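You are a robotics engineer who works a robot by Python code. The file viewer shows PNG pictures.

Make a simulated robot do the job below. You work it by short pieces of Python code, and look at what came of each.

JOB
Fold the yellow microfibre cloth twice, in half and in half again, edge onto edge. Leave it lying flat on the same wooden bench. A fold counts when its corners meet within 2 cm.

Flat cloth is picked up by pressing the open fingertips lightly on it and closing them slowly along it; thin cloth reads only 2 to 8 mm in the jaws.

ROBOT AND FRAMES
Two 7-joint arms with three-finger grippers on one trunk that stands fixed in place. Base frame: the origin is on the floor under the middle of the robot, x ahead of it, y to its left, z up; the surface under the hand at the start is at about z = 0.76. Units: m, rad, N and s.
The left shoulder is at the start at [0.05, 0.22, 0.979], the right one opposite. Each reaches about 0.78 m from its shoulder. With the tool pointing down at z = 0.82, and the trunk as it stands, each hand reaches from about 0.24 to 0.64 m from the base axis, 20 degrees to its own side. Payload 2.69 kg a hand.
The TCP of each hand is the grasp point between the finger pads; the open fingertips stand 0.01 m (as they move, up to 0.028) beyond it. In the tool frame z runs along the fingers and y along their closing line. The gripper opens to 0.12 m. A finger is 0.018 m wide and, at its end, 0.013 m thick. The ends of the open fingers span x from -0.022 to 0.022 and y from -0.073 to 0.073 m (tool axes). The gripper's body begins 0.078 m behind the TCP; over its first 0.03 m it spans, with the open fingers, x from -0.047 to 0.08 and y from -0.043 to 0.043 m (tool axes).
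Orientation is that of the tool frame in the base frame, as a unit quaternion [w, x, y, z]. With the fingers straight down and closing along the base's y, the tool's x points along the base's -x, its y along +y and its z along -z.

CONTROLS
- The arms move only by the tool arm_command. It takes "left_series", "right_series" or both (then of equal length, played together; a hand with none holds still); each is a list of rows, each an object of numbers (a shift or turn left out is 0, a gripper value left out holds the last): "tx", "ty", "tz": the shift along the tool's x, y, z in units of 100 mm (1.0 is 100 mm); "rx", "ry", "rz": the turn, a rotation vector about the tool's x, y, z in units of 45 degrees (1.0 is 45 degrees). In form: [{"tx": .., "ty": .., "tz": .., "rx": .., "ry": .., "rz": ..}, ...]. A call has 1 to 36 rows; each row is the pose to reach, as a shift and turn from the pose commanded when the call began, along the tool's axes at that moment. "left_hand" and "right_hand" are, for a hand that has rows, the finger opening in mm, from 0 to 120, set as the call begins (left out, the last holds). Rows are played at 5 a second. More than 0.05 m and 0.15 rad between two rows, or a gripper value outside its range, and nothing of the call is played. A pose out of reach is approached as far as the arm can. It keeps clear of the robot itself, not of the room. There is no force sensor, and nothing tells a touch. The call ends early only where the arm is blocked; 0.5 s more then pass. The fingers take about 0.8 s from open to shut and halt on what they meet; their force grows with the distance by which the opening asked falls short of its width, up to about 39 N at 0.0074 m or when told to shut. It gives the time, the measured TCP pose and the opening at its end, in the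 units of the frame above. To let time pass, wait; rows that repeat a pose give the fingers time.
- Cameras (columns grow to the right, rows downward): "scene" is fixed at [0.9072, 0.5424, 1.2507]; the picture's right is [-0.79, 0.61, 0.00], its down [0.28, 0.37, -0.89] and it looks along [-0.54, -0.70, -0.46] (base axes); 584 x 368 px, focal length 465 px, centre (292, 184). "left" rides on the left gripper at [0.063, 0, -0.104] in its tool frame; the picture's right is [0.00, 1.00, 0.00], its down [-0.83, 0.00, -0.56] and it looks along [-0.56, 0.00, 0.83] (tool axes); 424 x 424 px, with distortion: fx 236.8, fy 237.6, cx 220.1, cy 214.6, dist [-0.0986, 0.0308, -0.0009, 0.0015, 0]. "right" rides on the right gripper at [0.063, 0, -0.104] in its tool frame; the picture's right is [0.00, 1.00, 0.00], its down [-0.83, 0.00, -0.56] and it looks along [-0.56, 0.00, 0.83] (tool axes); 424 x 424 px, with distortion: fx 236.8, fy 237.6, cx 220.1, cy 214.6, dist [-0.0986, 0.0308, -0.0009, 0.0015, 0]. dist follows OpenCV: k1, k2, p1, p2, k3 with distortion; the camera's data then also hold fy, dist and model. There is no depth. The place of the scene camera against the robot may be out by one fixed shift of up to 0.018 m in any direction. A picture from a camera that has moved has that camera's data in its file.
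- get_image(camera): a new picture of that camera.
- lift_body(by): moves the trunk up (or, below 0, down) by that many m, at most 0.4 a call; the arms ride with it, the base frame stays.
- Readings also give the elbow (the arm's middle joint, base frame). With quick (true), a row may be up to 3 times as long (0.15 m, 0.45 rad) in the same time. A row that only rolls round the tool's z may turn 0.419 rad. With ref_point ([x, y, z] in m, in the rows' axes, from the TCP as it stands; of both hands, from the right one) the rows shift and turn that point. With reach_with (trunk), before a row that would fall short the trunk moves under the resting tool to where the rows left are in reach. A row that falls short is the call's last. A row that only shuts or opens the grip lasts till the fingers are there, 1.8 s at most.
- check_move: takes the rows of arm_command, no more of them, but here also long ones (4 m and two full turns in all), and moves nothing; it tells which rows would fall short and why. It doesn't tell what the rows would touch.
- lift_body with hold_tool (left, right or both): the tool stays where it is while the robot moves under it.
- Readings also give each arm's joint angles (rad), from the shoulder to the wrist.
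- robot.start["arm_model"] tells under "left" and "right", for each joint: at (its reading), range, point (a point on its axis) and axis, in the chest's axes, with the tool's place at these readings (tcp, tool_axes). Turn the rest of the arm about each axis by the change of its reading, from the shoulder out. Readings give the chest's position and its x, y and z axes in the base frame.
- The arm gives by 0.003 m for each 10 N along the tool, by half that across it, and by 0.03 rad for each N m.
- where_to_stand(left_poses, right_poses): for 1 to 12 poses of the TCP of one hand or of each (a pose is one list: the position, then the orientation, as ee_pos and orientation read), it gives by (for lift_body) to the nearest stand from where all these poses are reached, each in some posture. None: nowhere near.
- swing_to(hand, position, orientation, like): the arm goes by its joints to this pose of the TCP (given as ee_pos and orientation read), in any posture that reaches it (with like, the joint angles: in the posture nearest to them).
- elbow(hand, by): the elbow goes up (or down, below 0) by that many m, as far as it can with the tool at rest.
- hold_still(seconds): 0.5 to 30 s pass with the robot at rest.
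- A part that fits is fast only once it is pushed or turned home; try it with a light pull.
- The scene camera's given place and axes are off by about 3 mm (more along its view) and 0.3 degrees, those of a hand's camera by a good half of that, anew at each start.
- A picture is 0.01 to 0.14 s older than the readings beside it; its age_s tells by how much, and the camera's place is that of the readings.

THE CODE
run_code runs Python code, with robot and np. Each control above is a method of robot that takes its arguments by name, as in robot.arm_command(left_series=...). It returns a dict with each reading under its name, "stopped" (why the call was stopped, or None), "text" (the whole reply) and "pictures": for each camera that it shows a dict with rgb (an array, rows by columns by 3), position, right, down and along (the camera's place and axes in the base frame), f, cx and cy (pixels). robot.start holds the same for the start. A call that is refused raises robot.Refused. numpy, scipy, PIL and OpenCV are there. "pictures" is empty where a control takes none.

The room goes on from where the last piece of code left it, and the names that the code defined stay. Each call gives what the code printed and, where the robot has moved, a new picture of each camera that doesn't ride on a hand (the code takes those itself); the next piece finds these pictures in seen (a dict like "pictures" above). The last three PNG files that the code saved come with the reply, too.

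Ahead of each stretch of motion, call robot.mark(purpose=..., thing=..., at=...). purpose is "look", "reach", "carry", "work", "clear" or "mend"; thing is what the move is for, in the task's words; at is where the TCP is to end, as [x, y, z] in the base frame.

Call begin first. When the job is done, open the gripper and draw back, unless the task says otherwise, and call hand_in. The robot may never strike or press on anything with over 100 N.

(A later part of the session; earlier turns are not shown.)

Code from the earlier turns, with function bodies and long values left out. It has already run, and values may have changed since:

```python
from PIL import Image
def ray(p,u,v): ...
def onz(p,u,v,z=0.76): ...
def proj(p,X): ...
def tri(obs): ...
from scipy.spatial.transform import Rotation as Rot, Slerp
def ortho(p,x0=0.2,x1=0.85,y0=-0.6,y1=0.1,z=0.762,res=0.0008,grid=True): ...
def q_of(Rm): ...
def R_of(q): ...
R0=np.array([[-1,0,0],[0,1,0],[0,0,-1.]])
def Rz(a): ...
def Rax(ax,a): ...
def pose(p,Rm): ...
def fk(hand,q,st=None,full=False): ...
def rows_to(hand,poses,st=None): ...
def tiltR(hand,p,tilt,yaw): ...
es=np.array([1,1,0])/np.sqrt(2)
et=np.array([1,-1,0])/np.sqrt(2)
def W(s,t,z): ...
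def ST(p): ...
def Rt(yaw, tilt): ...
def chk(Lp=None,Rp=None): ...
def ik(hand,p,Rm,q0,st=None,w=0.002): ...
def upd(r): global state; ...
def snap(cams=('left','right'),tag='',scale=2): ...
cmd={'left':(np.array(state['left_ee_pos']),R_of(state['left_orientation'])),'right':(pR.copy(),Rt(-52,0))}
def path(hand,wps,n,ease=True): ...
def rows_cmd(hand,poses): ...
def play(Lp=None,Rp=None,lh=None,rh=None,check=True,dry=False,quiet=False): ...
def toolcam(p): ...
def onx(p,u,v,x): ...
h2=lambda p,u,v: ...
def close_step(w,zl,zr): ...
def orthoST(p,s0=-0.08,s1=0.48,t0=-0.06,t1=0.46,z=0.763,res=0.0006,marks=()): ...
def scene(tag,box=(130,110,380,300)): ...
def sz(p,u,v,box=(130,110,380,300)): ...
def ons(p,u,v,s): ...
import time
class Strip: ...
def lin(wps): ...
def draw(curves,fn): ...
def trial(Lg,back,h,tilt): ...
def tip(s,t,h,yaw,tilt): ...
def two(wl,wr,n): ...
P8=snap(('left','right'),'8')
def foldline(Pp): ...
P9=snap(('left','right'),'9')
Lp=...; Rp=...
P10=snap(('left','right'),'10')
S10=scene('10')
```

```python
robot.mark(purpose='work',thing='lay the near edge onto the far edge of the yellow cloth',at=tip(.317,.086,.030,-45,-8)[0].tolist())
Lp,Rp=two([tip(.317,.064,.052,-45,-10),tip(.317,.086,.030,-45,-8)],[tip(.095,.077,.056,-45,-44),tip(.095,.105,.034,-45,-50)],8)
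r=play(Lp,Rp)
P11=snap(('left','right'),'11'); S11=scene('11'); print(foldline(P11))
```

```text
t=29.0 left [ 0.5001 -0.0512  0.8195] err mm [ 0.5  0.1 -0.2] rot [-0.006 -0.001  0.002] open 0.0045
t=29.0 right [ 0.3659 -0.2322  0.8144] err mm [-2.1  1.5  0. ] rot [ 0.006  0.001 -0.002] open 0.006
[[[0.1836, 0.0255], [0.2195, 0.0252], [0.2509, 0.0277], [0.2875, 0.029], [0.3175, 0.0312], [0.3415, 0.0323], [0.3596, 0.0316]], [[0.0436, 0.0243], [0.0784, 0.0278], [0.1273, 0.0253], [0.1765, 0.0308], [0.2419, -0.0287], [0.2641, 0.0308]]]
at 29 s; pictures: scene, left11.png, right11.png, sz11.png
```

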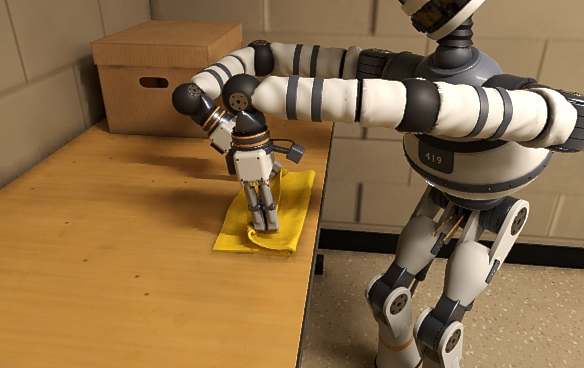

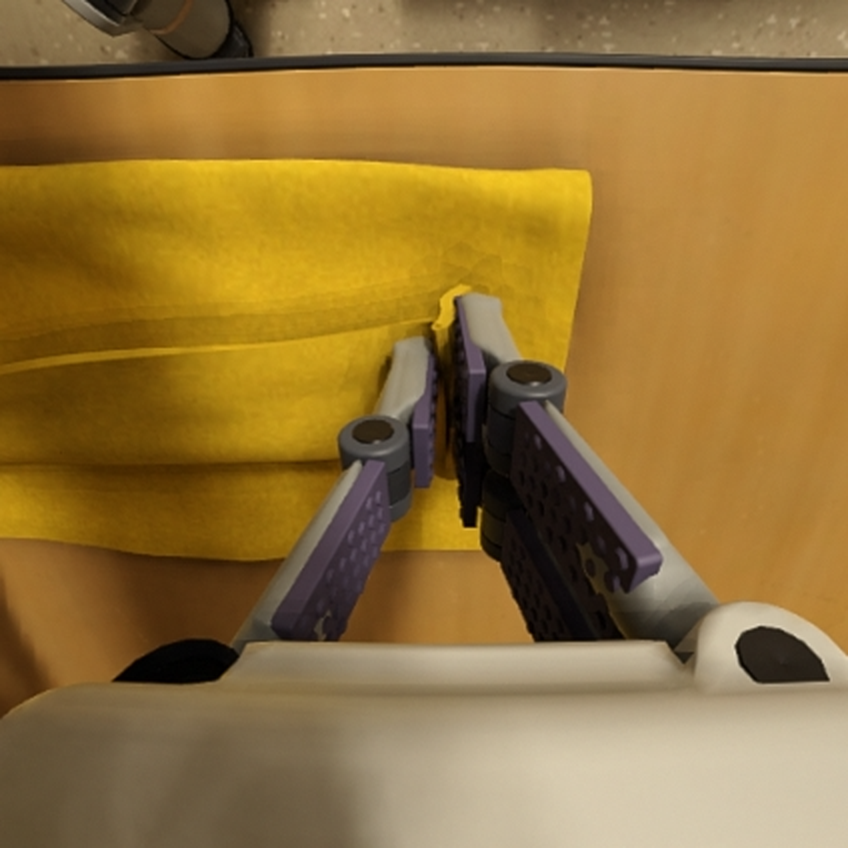

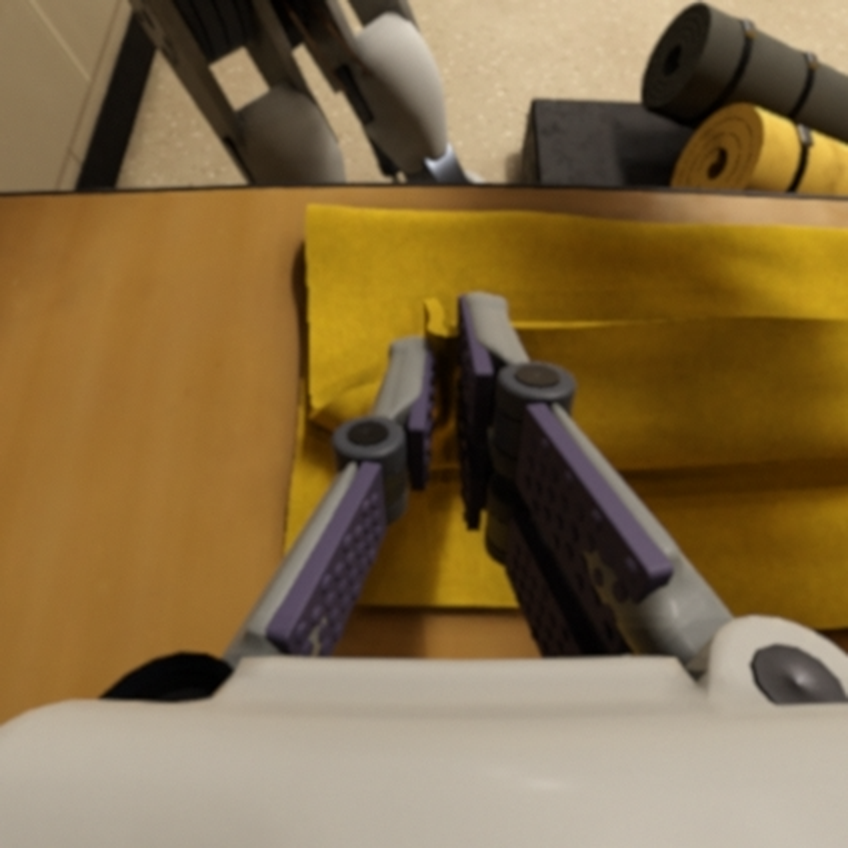

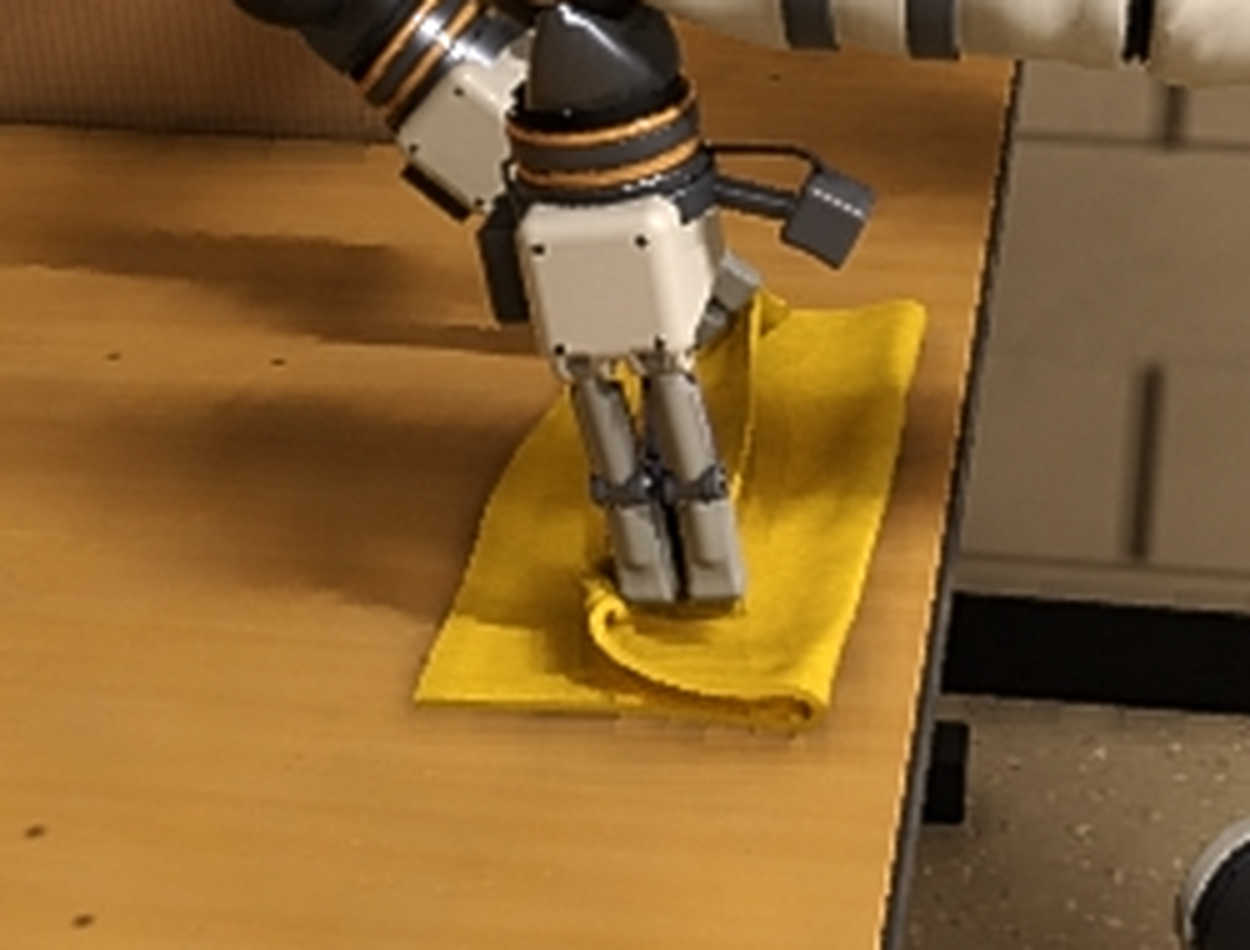

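```python
robot.mark(purpose='clear',thing='let go of the right corner of the yellow cloth',at=tip(.08,.185,.085,-45,-40)[0].tolist())
Rp=[tip(.094,.105,.034,-45,-50),tip(.090,.106,.034,-45,-50),tip(.085,.110,.034,-45,-50),tip(.082,.120,.034,-45,-50),tip(.08,.135,.036,-45,-50),tip(.08,.152,.043,-45,-49),tip(.08,.168,.056,-45,-46),tip(.08,.18,.072,-45,-43),tip(.08,.185,.085,-45,-40)]
r=play(None,Rp,rh=45)
P12=snap(('left','right'),'12'); S12=scene('12')
```

```text
t=31.9 right [ 0.4114 -0.3001  0.8692] err mm [-0.3 -1.6  0.5] rot [-0.001  0.002  0.003] open 0.045
at 32 s; pictures: scene, left12.png, right12.png, sz12.png
```

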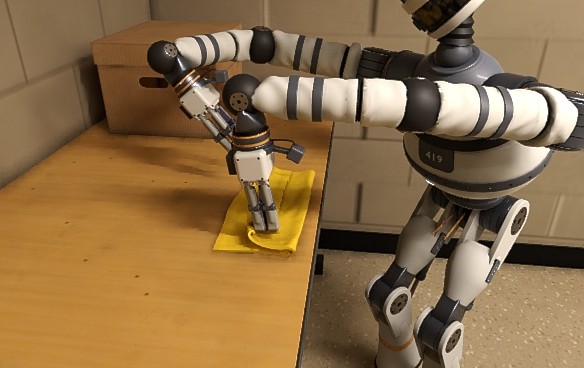

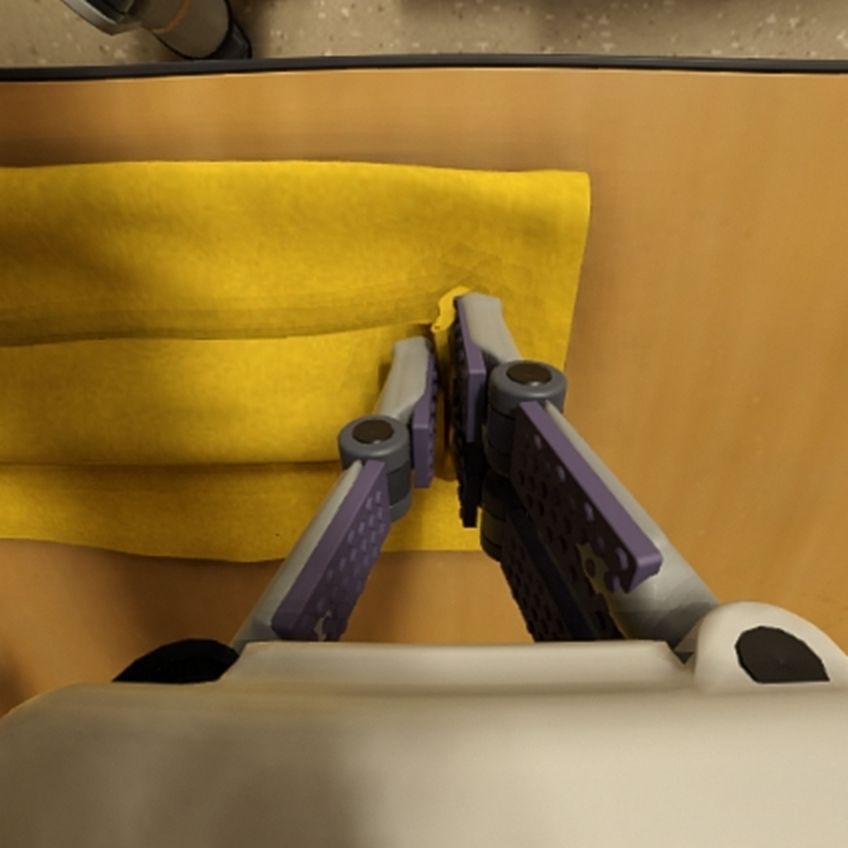

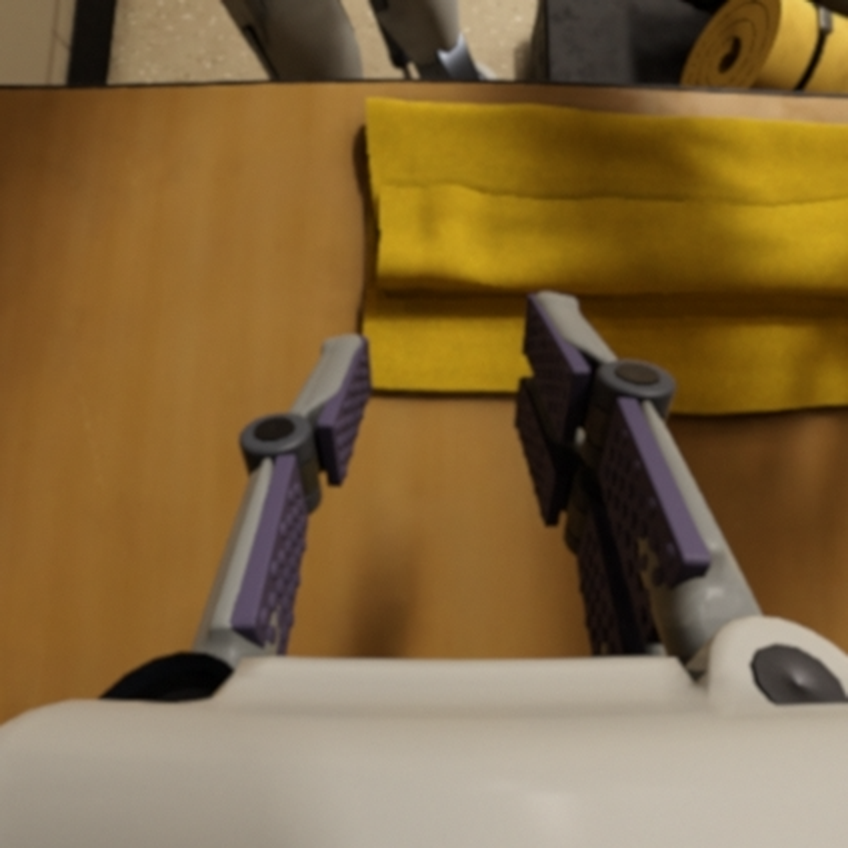

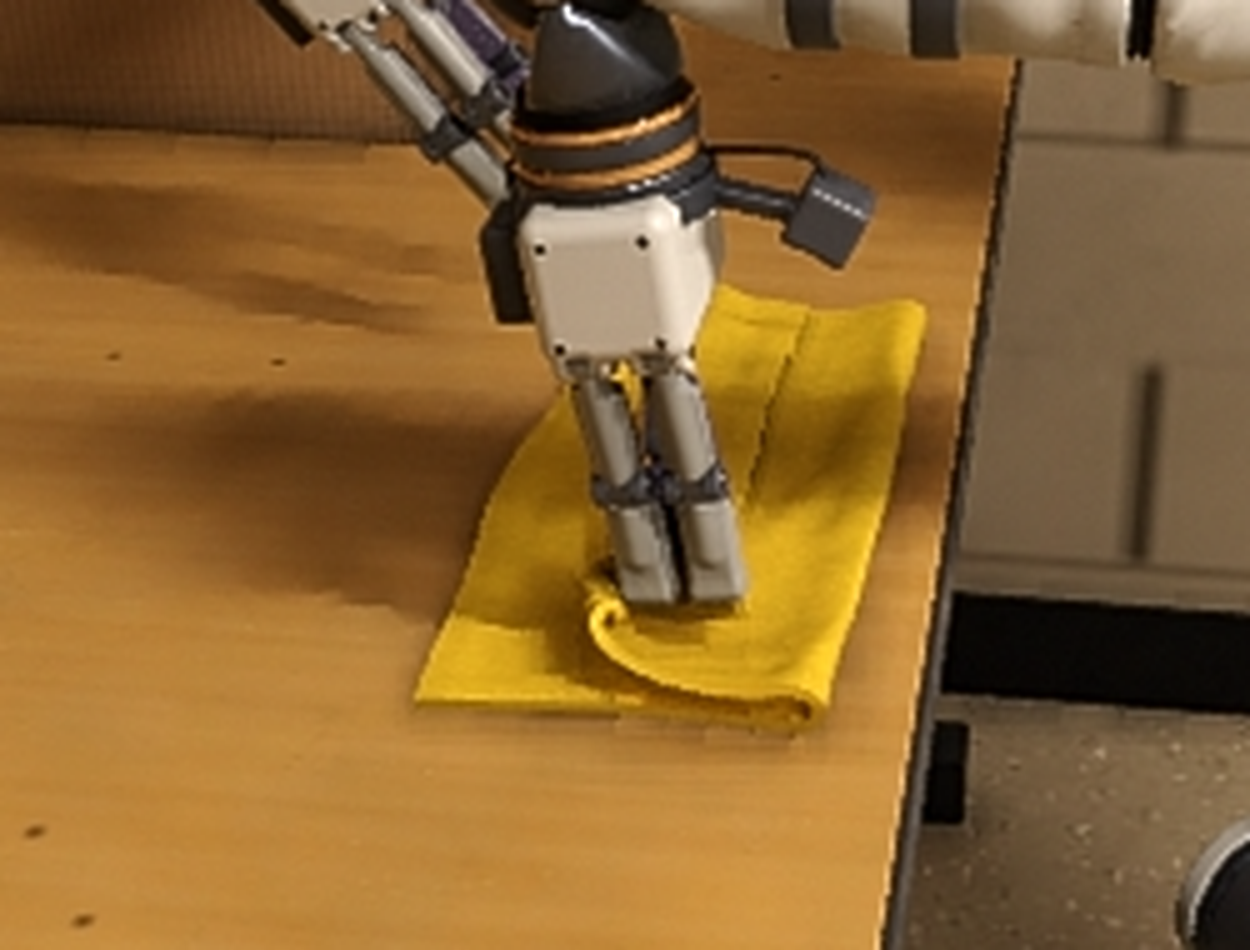

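```python
print('tail corner',tri([h2(P12['right'],380,187),sz(S12,810,308)]))
X,_=tri([h2(P12['right'],380,187),sz(S12,810,308)]); print(ST(X))
print('tail edge R',[ST(onz(*h2(P12['right'],u,v),.770)) for u,v in [(380,187),(450,185),(560,198),(760,203),(840,199)]])
print('tail edge L',[ST(onz(*h2(P12['left'],u,v),.770)) for u,v in [(10,346),(200,340),(300,337)]])
print('curl front R',[ST(onz(*h2(P12['right'],u,v),.773)) for u,v in [(378,290),(500,288),(650,296),(840,296)]])
print('curl front L',[ST(onz(*h2(P12['left'],u,v),.777)) for u,v in [(10,465),(200,464),(330,462)]])
print('D',ST(onz(*h2(P12['right'],362,389),.764)))
Image.fromarray(S12['rgb']).crop((255,155,325,205)).resize((1120,800),Image.BICUBIC).save('z.png')
def brush(Lg,path_,flen,muf=1.0,mu=0.6,tail=0.062,T=1.5,N=20):
    Ln=0.16;l=Ln/N;B=9.81*Lg**3;m=l;dt=5e-5;ks=m*0.2/dt**2
    a=np.arange(N+1)*l; a0=Ln-tail-0.004; r=0.006
    x=np.array([[ai,0] if ai<a0-0.008 else ([a0-0.008+r*np.sin((ai-a0+0.008)/r),r-r*np.cos((ai-a0+0.008)/r)] if ai<a0-0.008+np.pi*r else [a0-0.008-(ai-a0+0.008-np.pi*r),2*r]) for ai in a]); x[:,0]+=0.025
    v=np.zeros_like(x);n0=int(0.3/dt);n=int(T/dt);snaps=[]
    for i in range(n0+n+n0):
        e=np.diff(x,axis=0);ln=np.hypot(e[:,0],e[:,1]);u=e/ln[:,None]
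        f=np.zeros_like(x);ft=(ks*(ln-l))[:,None]*u; f[:-1]+=ft;f[1:]-=ft
        th=np.arctan2(u[:-1,0]*u[1:,1]-u[:-1,1]*u[1:,0],(u[:-1]*u[1:]).sum(1));M=B*th/l
        nn=np.stack([-u[:,1],u[:,0]],1)/ln[:,None];a1=M[:,None]*nn[:-1];a2=M[:,None]*nn[1:]
        f[:-2]-=a1;f[1:-1]+=a1+a2;f[2:]-=a2
        v+=dt*f/m;v[:,1]-=dt*9.81;v*=1-dt*10
        dv=v[:-2]-2*v[1:-1]+v[2:]; v[1:-1]+=0.004*dv; v[:-2]-=0.002*dv; v[2:]-=0.002*dv
        fl=np.where(np.r_[u[0,0],u[:,0]]<-0.3,0.003,0)
        c=(x[:,1]+dt*v[:,1]<fl);J=np.where(c,np.minimum((fl-x[:,1])/dt,0.05)-v[:,1],0);J=np.maximum(J,0);v[:,1]+=J;v[:,0]-=np.clip(v[:,0],-mu*J,mu*J)
        if n0<=i<n0+n:
            k=(i-n0)/n
            if (i-n0)%20==0: p=path_(k)[0]; pv=(path_(min(1,k+20/n))[0]-p)/(20*dt)
            else: p=p+pv*dt
            q=np.stack([np.clip(x[:,0],p[0]-flen/2+.002,p[0]+flen/2-.002),np.maximum(x[:,1],p[1]+.002)],1);d=x-q;dn=np.hypot(d[:,0],d[:,1])+1e-9
            for j in np.where(dn<0.0036)[0]:
                nr=d[j]/dn[j];tg=np.array([-nr[1],nr[0]]);vr=v[j]-pv;Jn=max(0,min((0.0035-dn[j])/dt,0.05)-vr@nr)
                v[j]+=Jn*nr-np.clip(vr@tg,-muf*Jn,muf*Jn)*tg
        x+=dt*v
        if i>=n0 and (i-n0)%(n//5)==0: snaps.append(x.copy())
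    snaps.append(x.copy());return snaps
t0=time.time()
sn=brush(0.017,lin([(0.075,0.02,0),(0.085,0.008,0),(0.135,0.008,0),(0.175,0.022,0),(0.19,0.05,0)]),0.018); draw(sn,'sima.png'); print(sn[0][-1],sn[0][:,1].max(),sn[-1][-1],sn[-1][0],time.time()-t0)
sn=brush(0.017,lin([(0.075,0.02,0),(0.085,0.008,0),(0.135,0.008,0),(0.175,0.022,0),(0.19,0.05,0)]),0.044); draw(sn,'simb.png'); print(sn[-1][-1],sn[-1][0],time.time()-t0)
```

```text
tail corner (array([ 0.302 , -0.2334,  0.7714]), [0.0022, 0.0022])
[0.0485 0.0788]
tail edge R [array([0.0473, 0.0753]), array([0.0825, 0.0743]), array([0.1379, 0.0807]), array([0.2432, 0.0795]), array([0.2878, 0.0754])]
tail edge L [array([0.1574, 0.0833]), array([0.2319, 0.083 ]), array([0.2683, 0.0827])]
curl front R [array([0.0483, 0.1315]), array([0.1063, 0.1303]), array([0.1791, 0.133 ]), array([0.2785, 0.1301])]
curl front L [array([0.1435, 0.1299]), array([0.2246, 0.1293]), array([0.2755, 0.1285])]
D [0.0404 0.1775]
[0.0556 0.003 ] 0.01504632788351854 [0.1887 0.    ] [0.0287 0.    ] 8.571357250213623
[0.2073 0.    ] [0.0473 0.    ] 18.04066801071167
at 32 s; pictures: z.png, sima.png, simb.png
```

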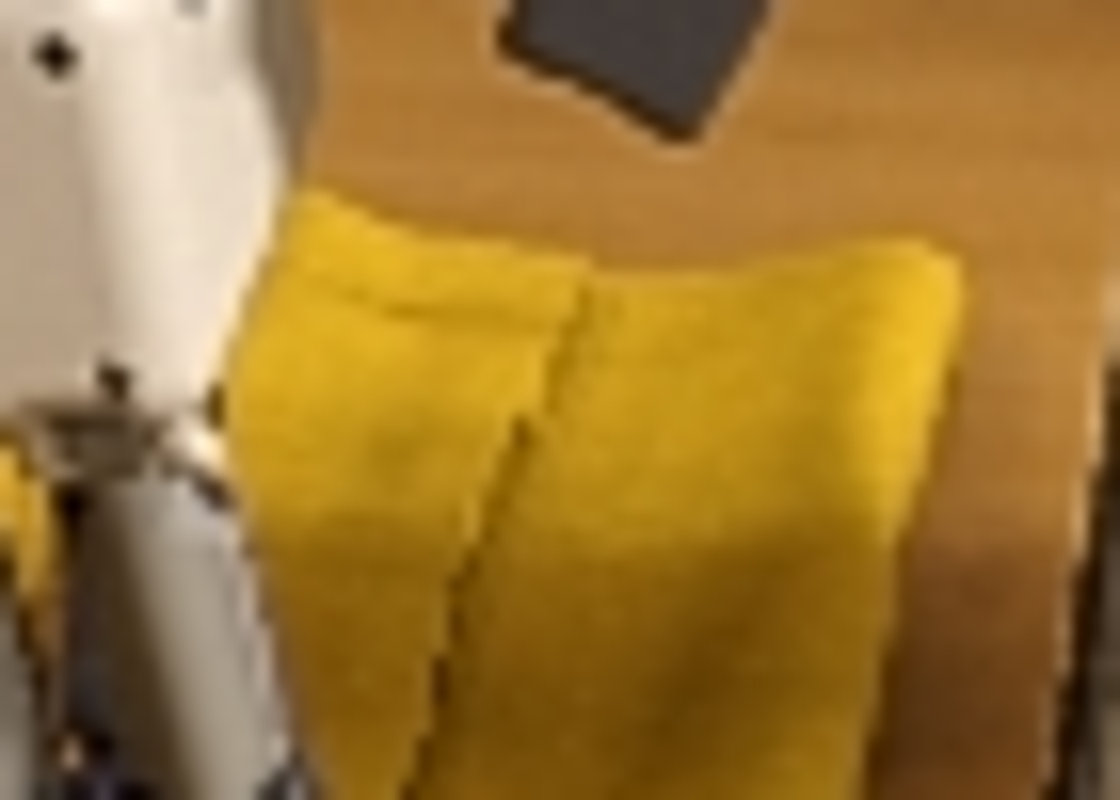

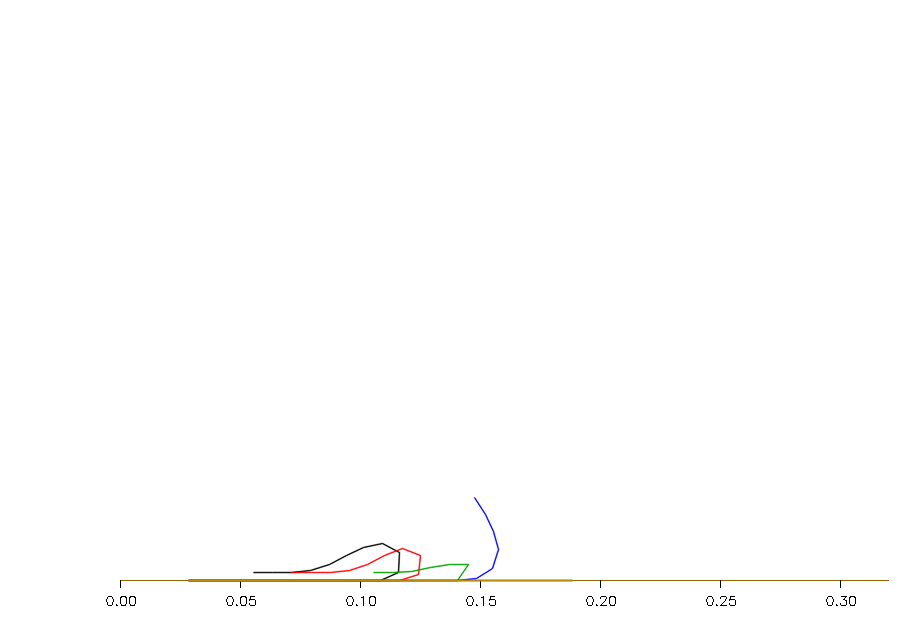

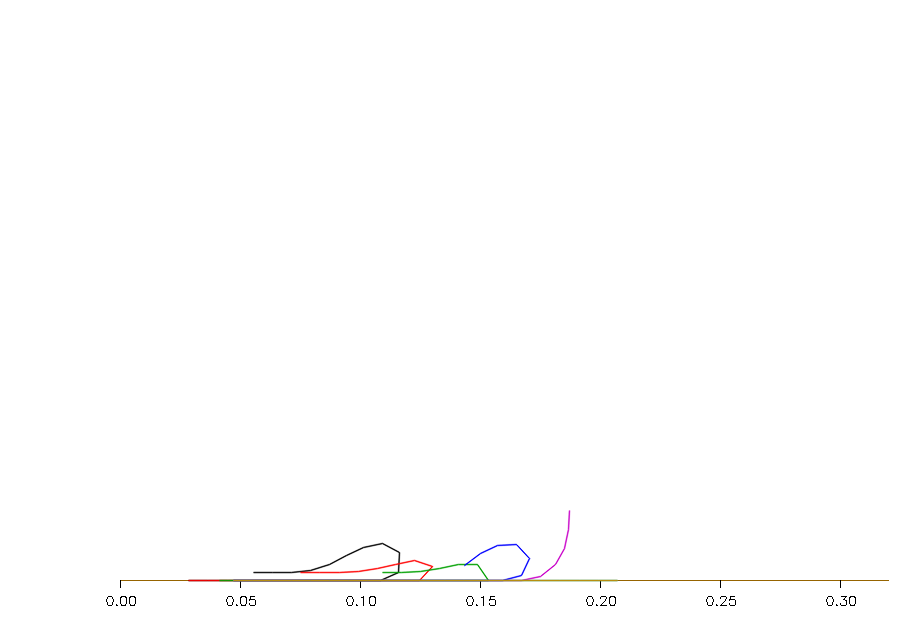

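```python
def ext(w):  # fingertip beyond the TCP at opening w (mm)
    d=w/2000+0.0102-0.027; return 0.028-(0.058-np.sqrt(0.058**2-d*d))
print([round(ext(w),4) for w in (120,78,60,42,20,5)])
def Rr(yaw,roll): # roll>0: hand body leans toward +t, fingers point back toward -t
    return Rax(es,-roll)@Rz(yaw)@R0
print(Rr(45,30)[:,2]@et, Rr(45,0)[:,1]@et)
if Rr(45,30)[:,2]@et>0:
    def Rr(yaw,roll): return Rax(es,roll)@Rz(yaw)@R0
print(Rr(45,30)[:,2]@et)
def tp(s,t,z,Rm,w): return (W(s,t,z)-ext(w)*Rm[:,2],Rm)
Rp=path('right',[tp(.075,.15,.835,Rr(0,15),60),tp(.075,.111,.797,Rr(45,2),78)],16)
print(play(None,Rp,dry=True))
robot.mark(purpose='mend',thing='take the folded-back edge of the yellow cloth again at its right corner',at=tp(.075,.111,.768,Rr(45,2),78)[0].tolist())
r=play(None,Rp,rh=78); print(r['right_joint angles'])
P13=snap(('right',),'13',3); S13=scene('13')
```

```text
[np.float64(0.0087), np.float64(0.0236), np.float64(0.0265), np.float64(0.0278), np.float64(0.0276), np.float64(0.0262)]
0.5 -0.9999999999999999
-0.5
every row is in reach
Traceback (most recent call last):
  File "code29", line 15, in <module>
    r=play(None,Rp,rh=78); print(r['right_joint angles'])
  File "code10", line 25, in play
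    r=upd(robot.arm_command(**kw))
          ~~~~~~~~~~~~~~~~~^^^^^^
Refused: row 7 steps farther than a row can; nothing moved
at 32 s; pictures: scene
```

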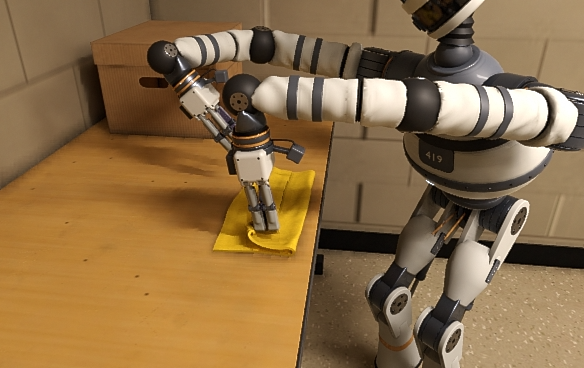

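```python
def okrows(hand,ps):
    prev=cmd[hand]
    for p,Rm in ps:
        if np.linalg.norm(p-prev[0])>0.047 or Rot.from_matrix(prev[1].T@Rm).magnitude()>0.142: return False
        prev=(p,Rm)
    return True
def auto(hand,wps,n):
    while not okrows(hand,path(hand,wps,n)): n+=1
    return path(hand,wps,n)
Rp=auto('right',[tp(.075,.15,.835,Rr(0,15),60),tp(.075,.111,.797,Rr(45,2),78)],16); print(len(Rp))
r=play(None,Rp,rh=78); print(r['right_joint angles'])
P13=snap(('right',),'13',3); S13=scene('13')
```

```text
18
t=35.9 right [ 0.3436 -0.2381  0.82  ] err mm [-0.5 -0.1 -0.6] rot [ 0.002 -0.003  0.001] open 0.0778
[2.391, 1.103, 1.377, 2.197, -1.323, -1.574, 0.293]
at 36 s; pictures: scene, right13.png, sz13.png
```

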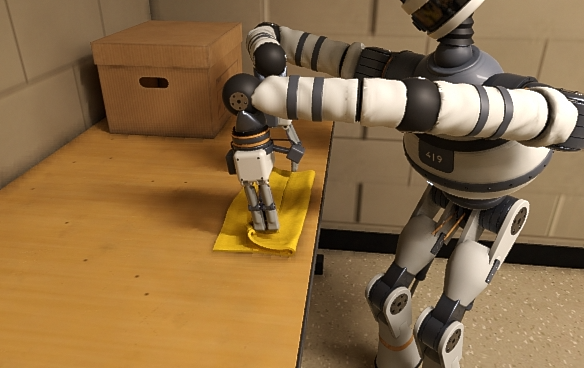

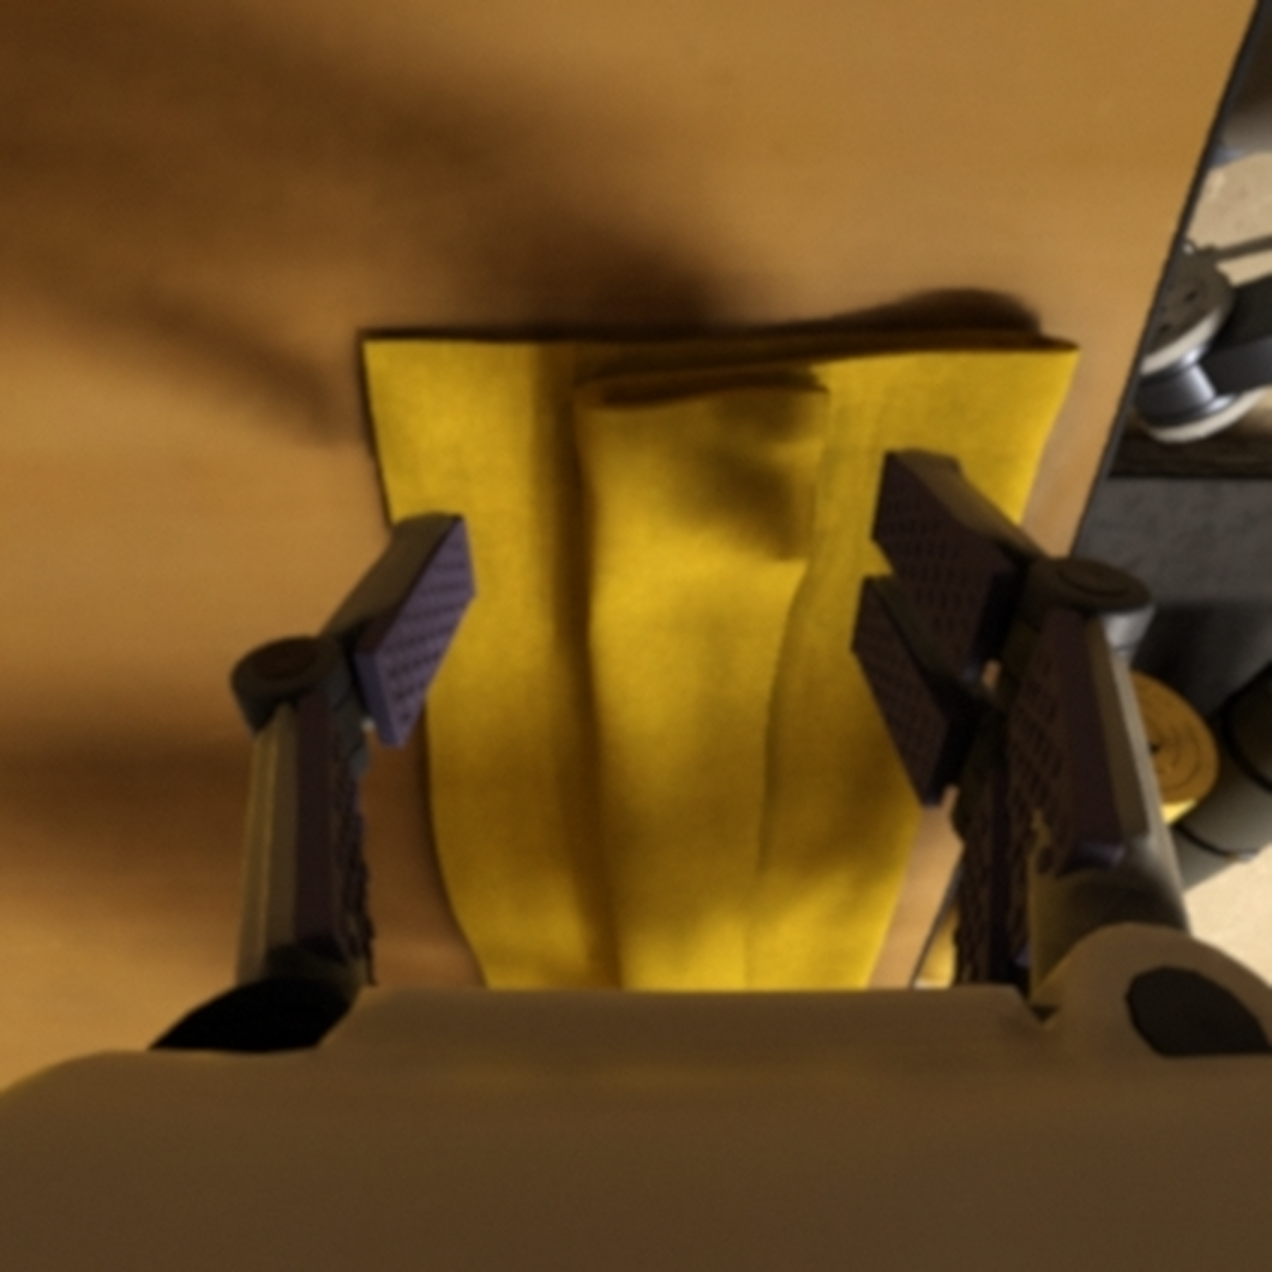

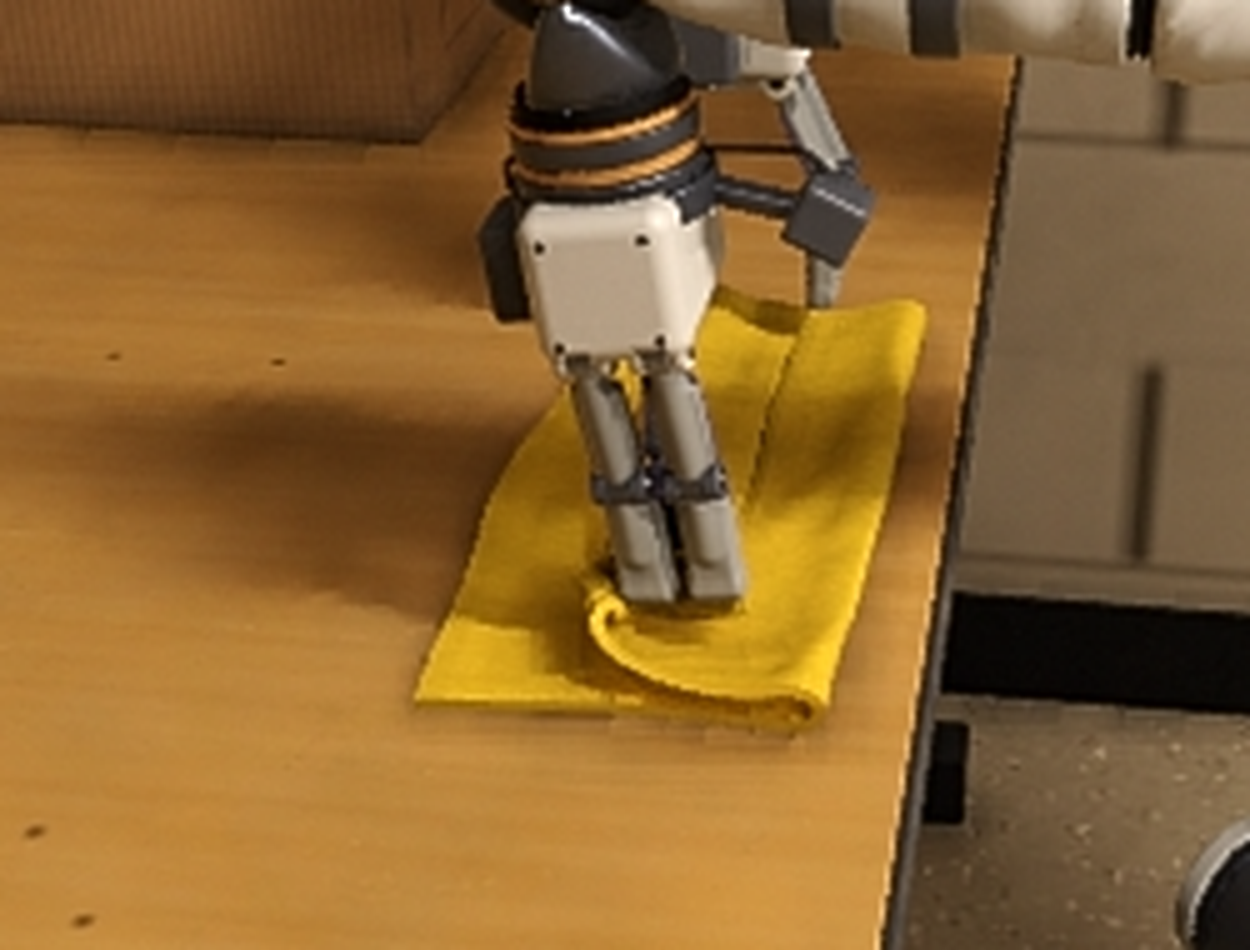

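```python
h3=lambda p,u,v:(p,u/3-1/3,v/3-1/3)
def STz(X): return np.r_[ST(X),X[2]].round(4)
Q=P13['right']
for nm,a,b in [('tail corner',(828,390),(380,187)),('D',(364,341),(362,389)),('ridge',(803,562),(452,185)),('fold end',(1077,350),(366,98)),('curl end',(585,405),(379,288))]:
    X,e=tri([h3(Q,*a),h2(P12['right'],*b)]); print(nm,STz(X),e)
print('edge',[STz(onz(*h3(Q,u,v),.771)) for u,v in [(828,390),(815,500),(803,562),(778,650),(765,800)]])
print('front',[STz(onz(*h3(Q,u,v),.774)) for u,v in [(577,400),(594,520),(590,640),(605,820)]])
print('fold',[STz(onz(*h3(Q,u,v),.774)) for u,v in [(1077,350),(1030,480),(900,880)]])
```

```text
tail corner [0.0484 0.0757 0.7722] [0.0013, 0.0013]
D [0.0403 0.176  0.7586] [0.0009, 0.0009]
ridge [0.0844 0.0793 0.7803] [0.002, 0.002]
fold end [0.0391 0.0226 0.7714] [0.0014, 0.0014]
curl end [0.0505 0.128  0.7715] [0.0027, 0.0027]
edge [array([0.0496, 0.0744, 0.771 ]), array([0.0747, 0.0743, 0.771 ]), array([0.0908, 0.0753, 0.771 ]), array([0.1166, 0.0789, 0.771 ]), array([0.1727, 0.0773, 0.771 ])]
front [array([0.0509, 0.1278, 0.774 ]), array([0.078 , 0.1254, 0.774 ]), array([0.1106, 0.1279, 0.774 ]), array([0.1767, 0.1267, 0.774 ])]
fold [array([0.0395, 0.0228, 0.774 ]), array([0.0684, 0.0251, 0.774 ]), array([0.2109, 0.0274, 0.774 ])]
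at 36 s; pictures: none, as the robot has not moved
```

```python
Rg=Rr(45,1.3)
r=play(None,auto('right',[tp(.075,.109,.7675,Rg,78)],5))
for w in (67,56,45):
    r=play(None,[tp(.075,.148-w/2000,.7675,Rg,w)],rh=w,check=False)
P14=snap(('right',),'14',3); S14=scene('14')
```

```text
t=37.3 right [ 0.3418 -0.2362  0.7911] err mm [-0.7  0.2  0. ] rot [ 0.003  0.001 -0.   ] open 0.0782
t=38.1 right [ 0.3466 -0.2416  0.7933] err mm [ 0.2 -1.3  0.3] rot [-0.001 -0.001 -0.001] open 0.0666
t=38.7 right [ 0.3502 -0.2431  0.7946] err mm [-0.1  1.2  0.2] rot [-0.001  0.001 -0.003] open 0.0556
t=39.5 right [ 0.3543 -0.2479  0.7959] err mm [0.1 0.3 0.7] rot [ 0.001 -0.    -0.   ] open 0.043
at 40 s; pictures: scene, right14.png, sz14.png
```

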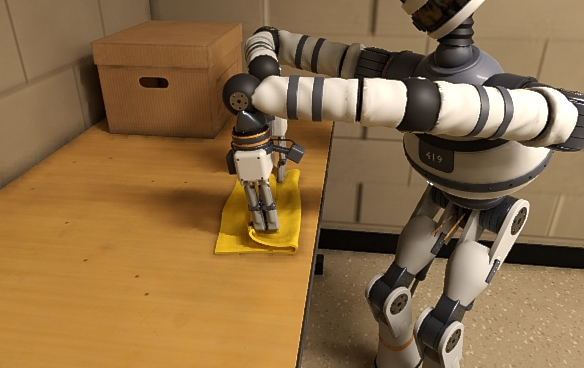

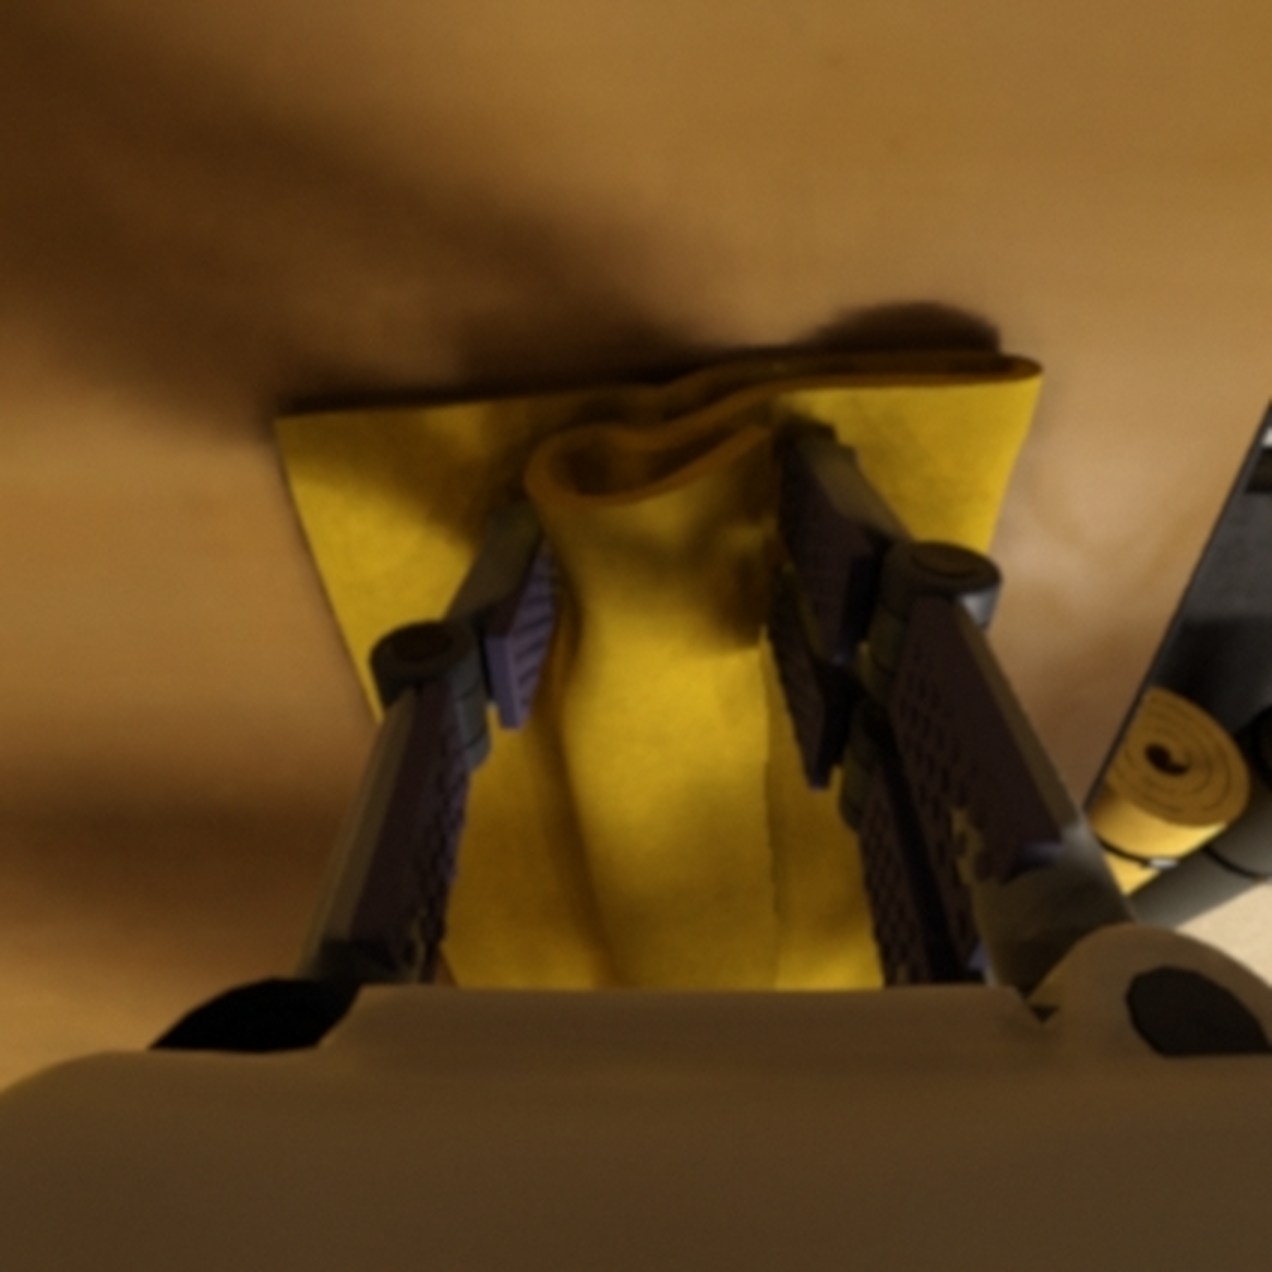

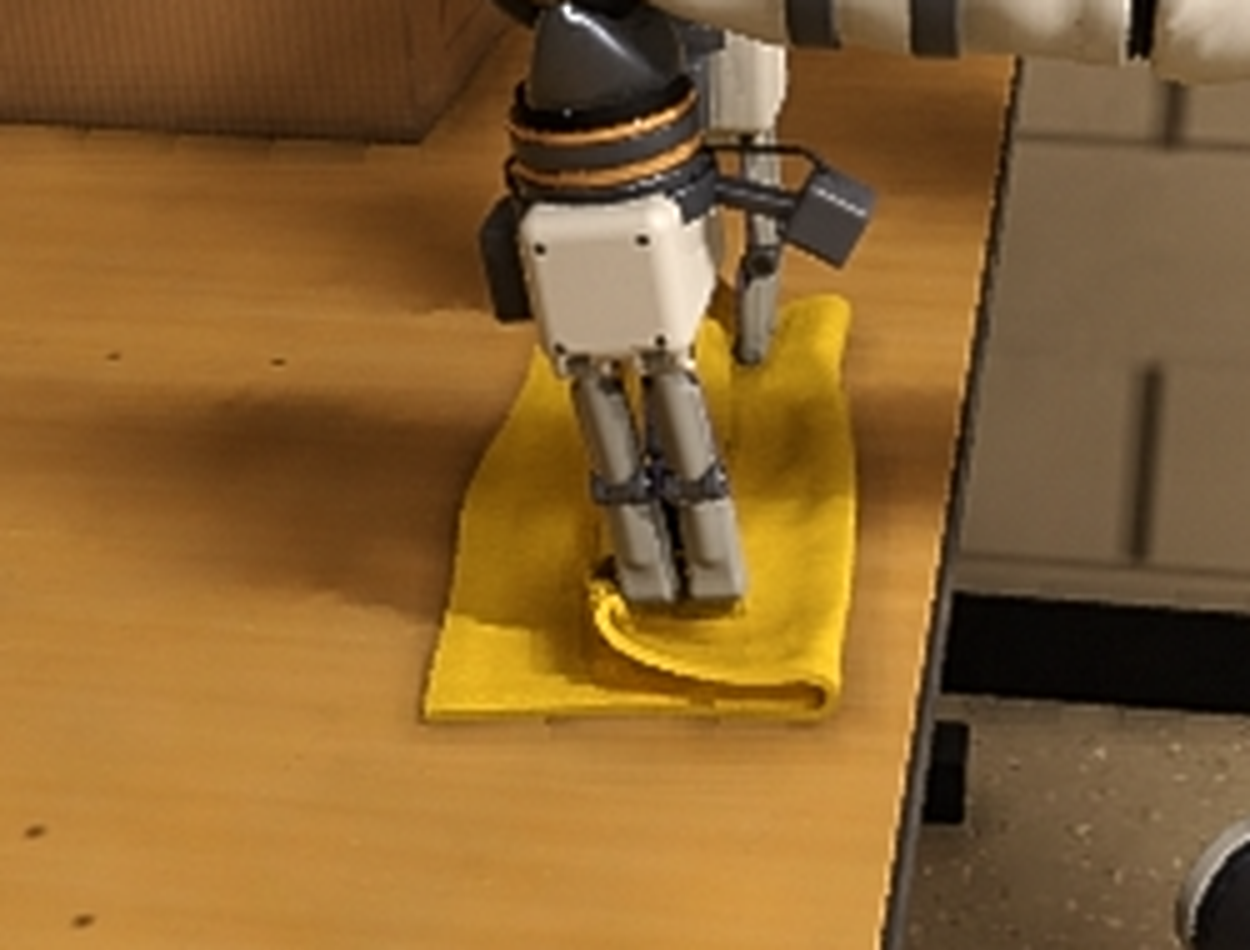

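```python
r=play(None,[tp(.077,.1255,.7705,Rg,45),tp(.077,.1255,.773,Rg,45)],check=False)
P15=snap(('left','right'),'15',3); S15=scene('15')
```

```text
t=40.3 right [ 0.3551 -0.2469  0.8013] err mm [-0.5 -0.2  0.6] rot [ 0.003  0.001 -0.003] open 0.043
at 40 s; pictures: scene, left15.png, right15.png, sz15.png
```

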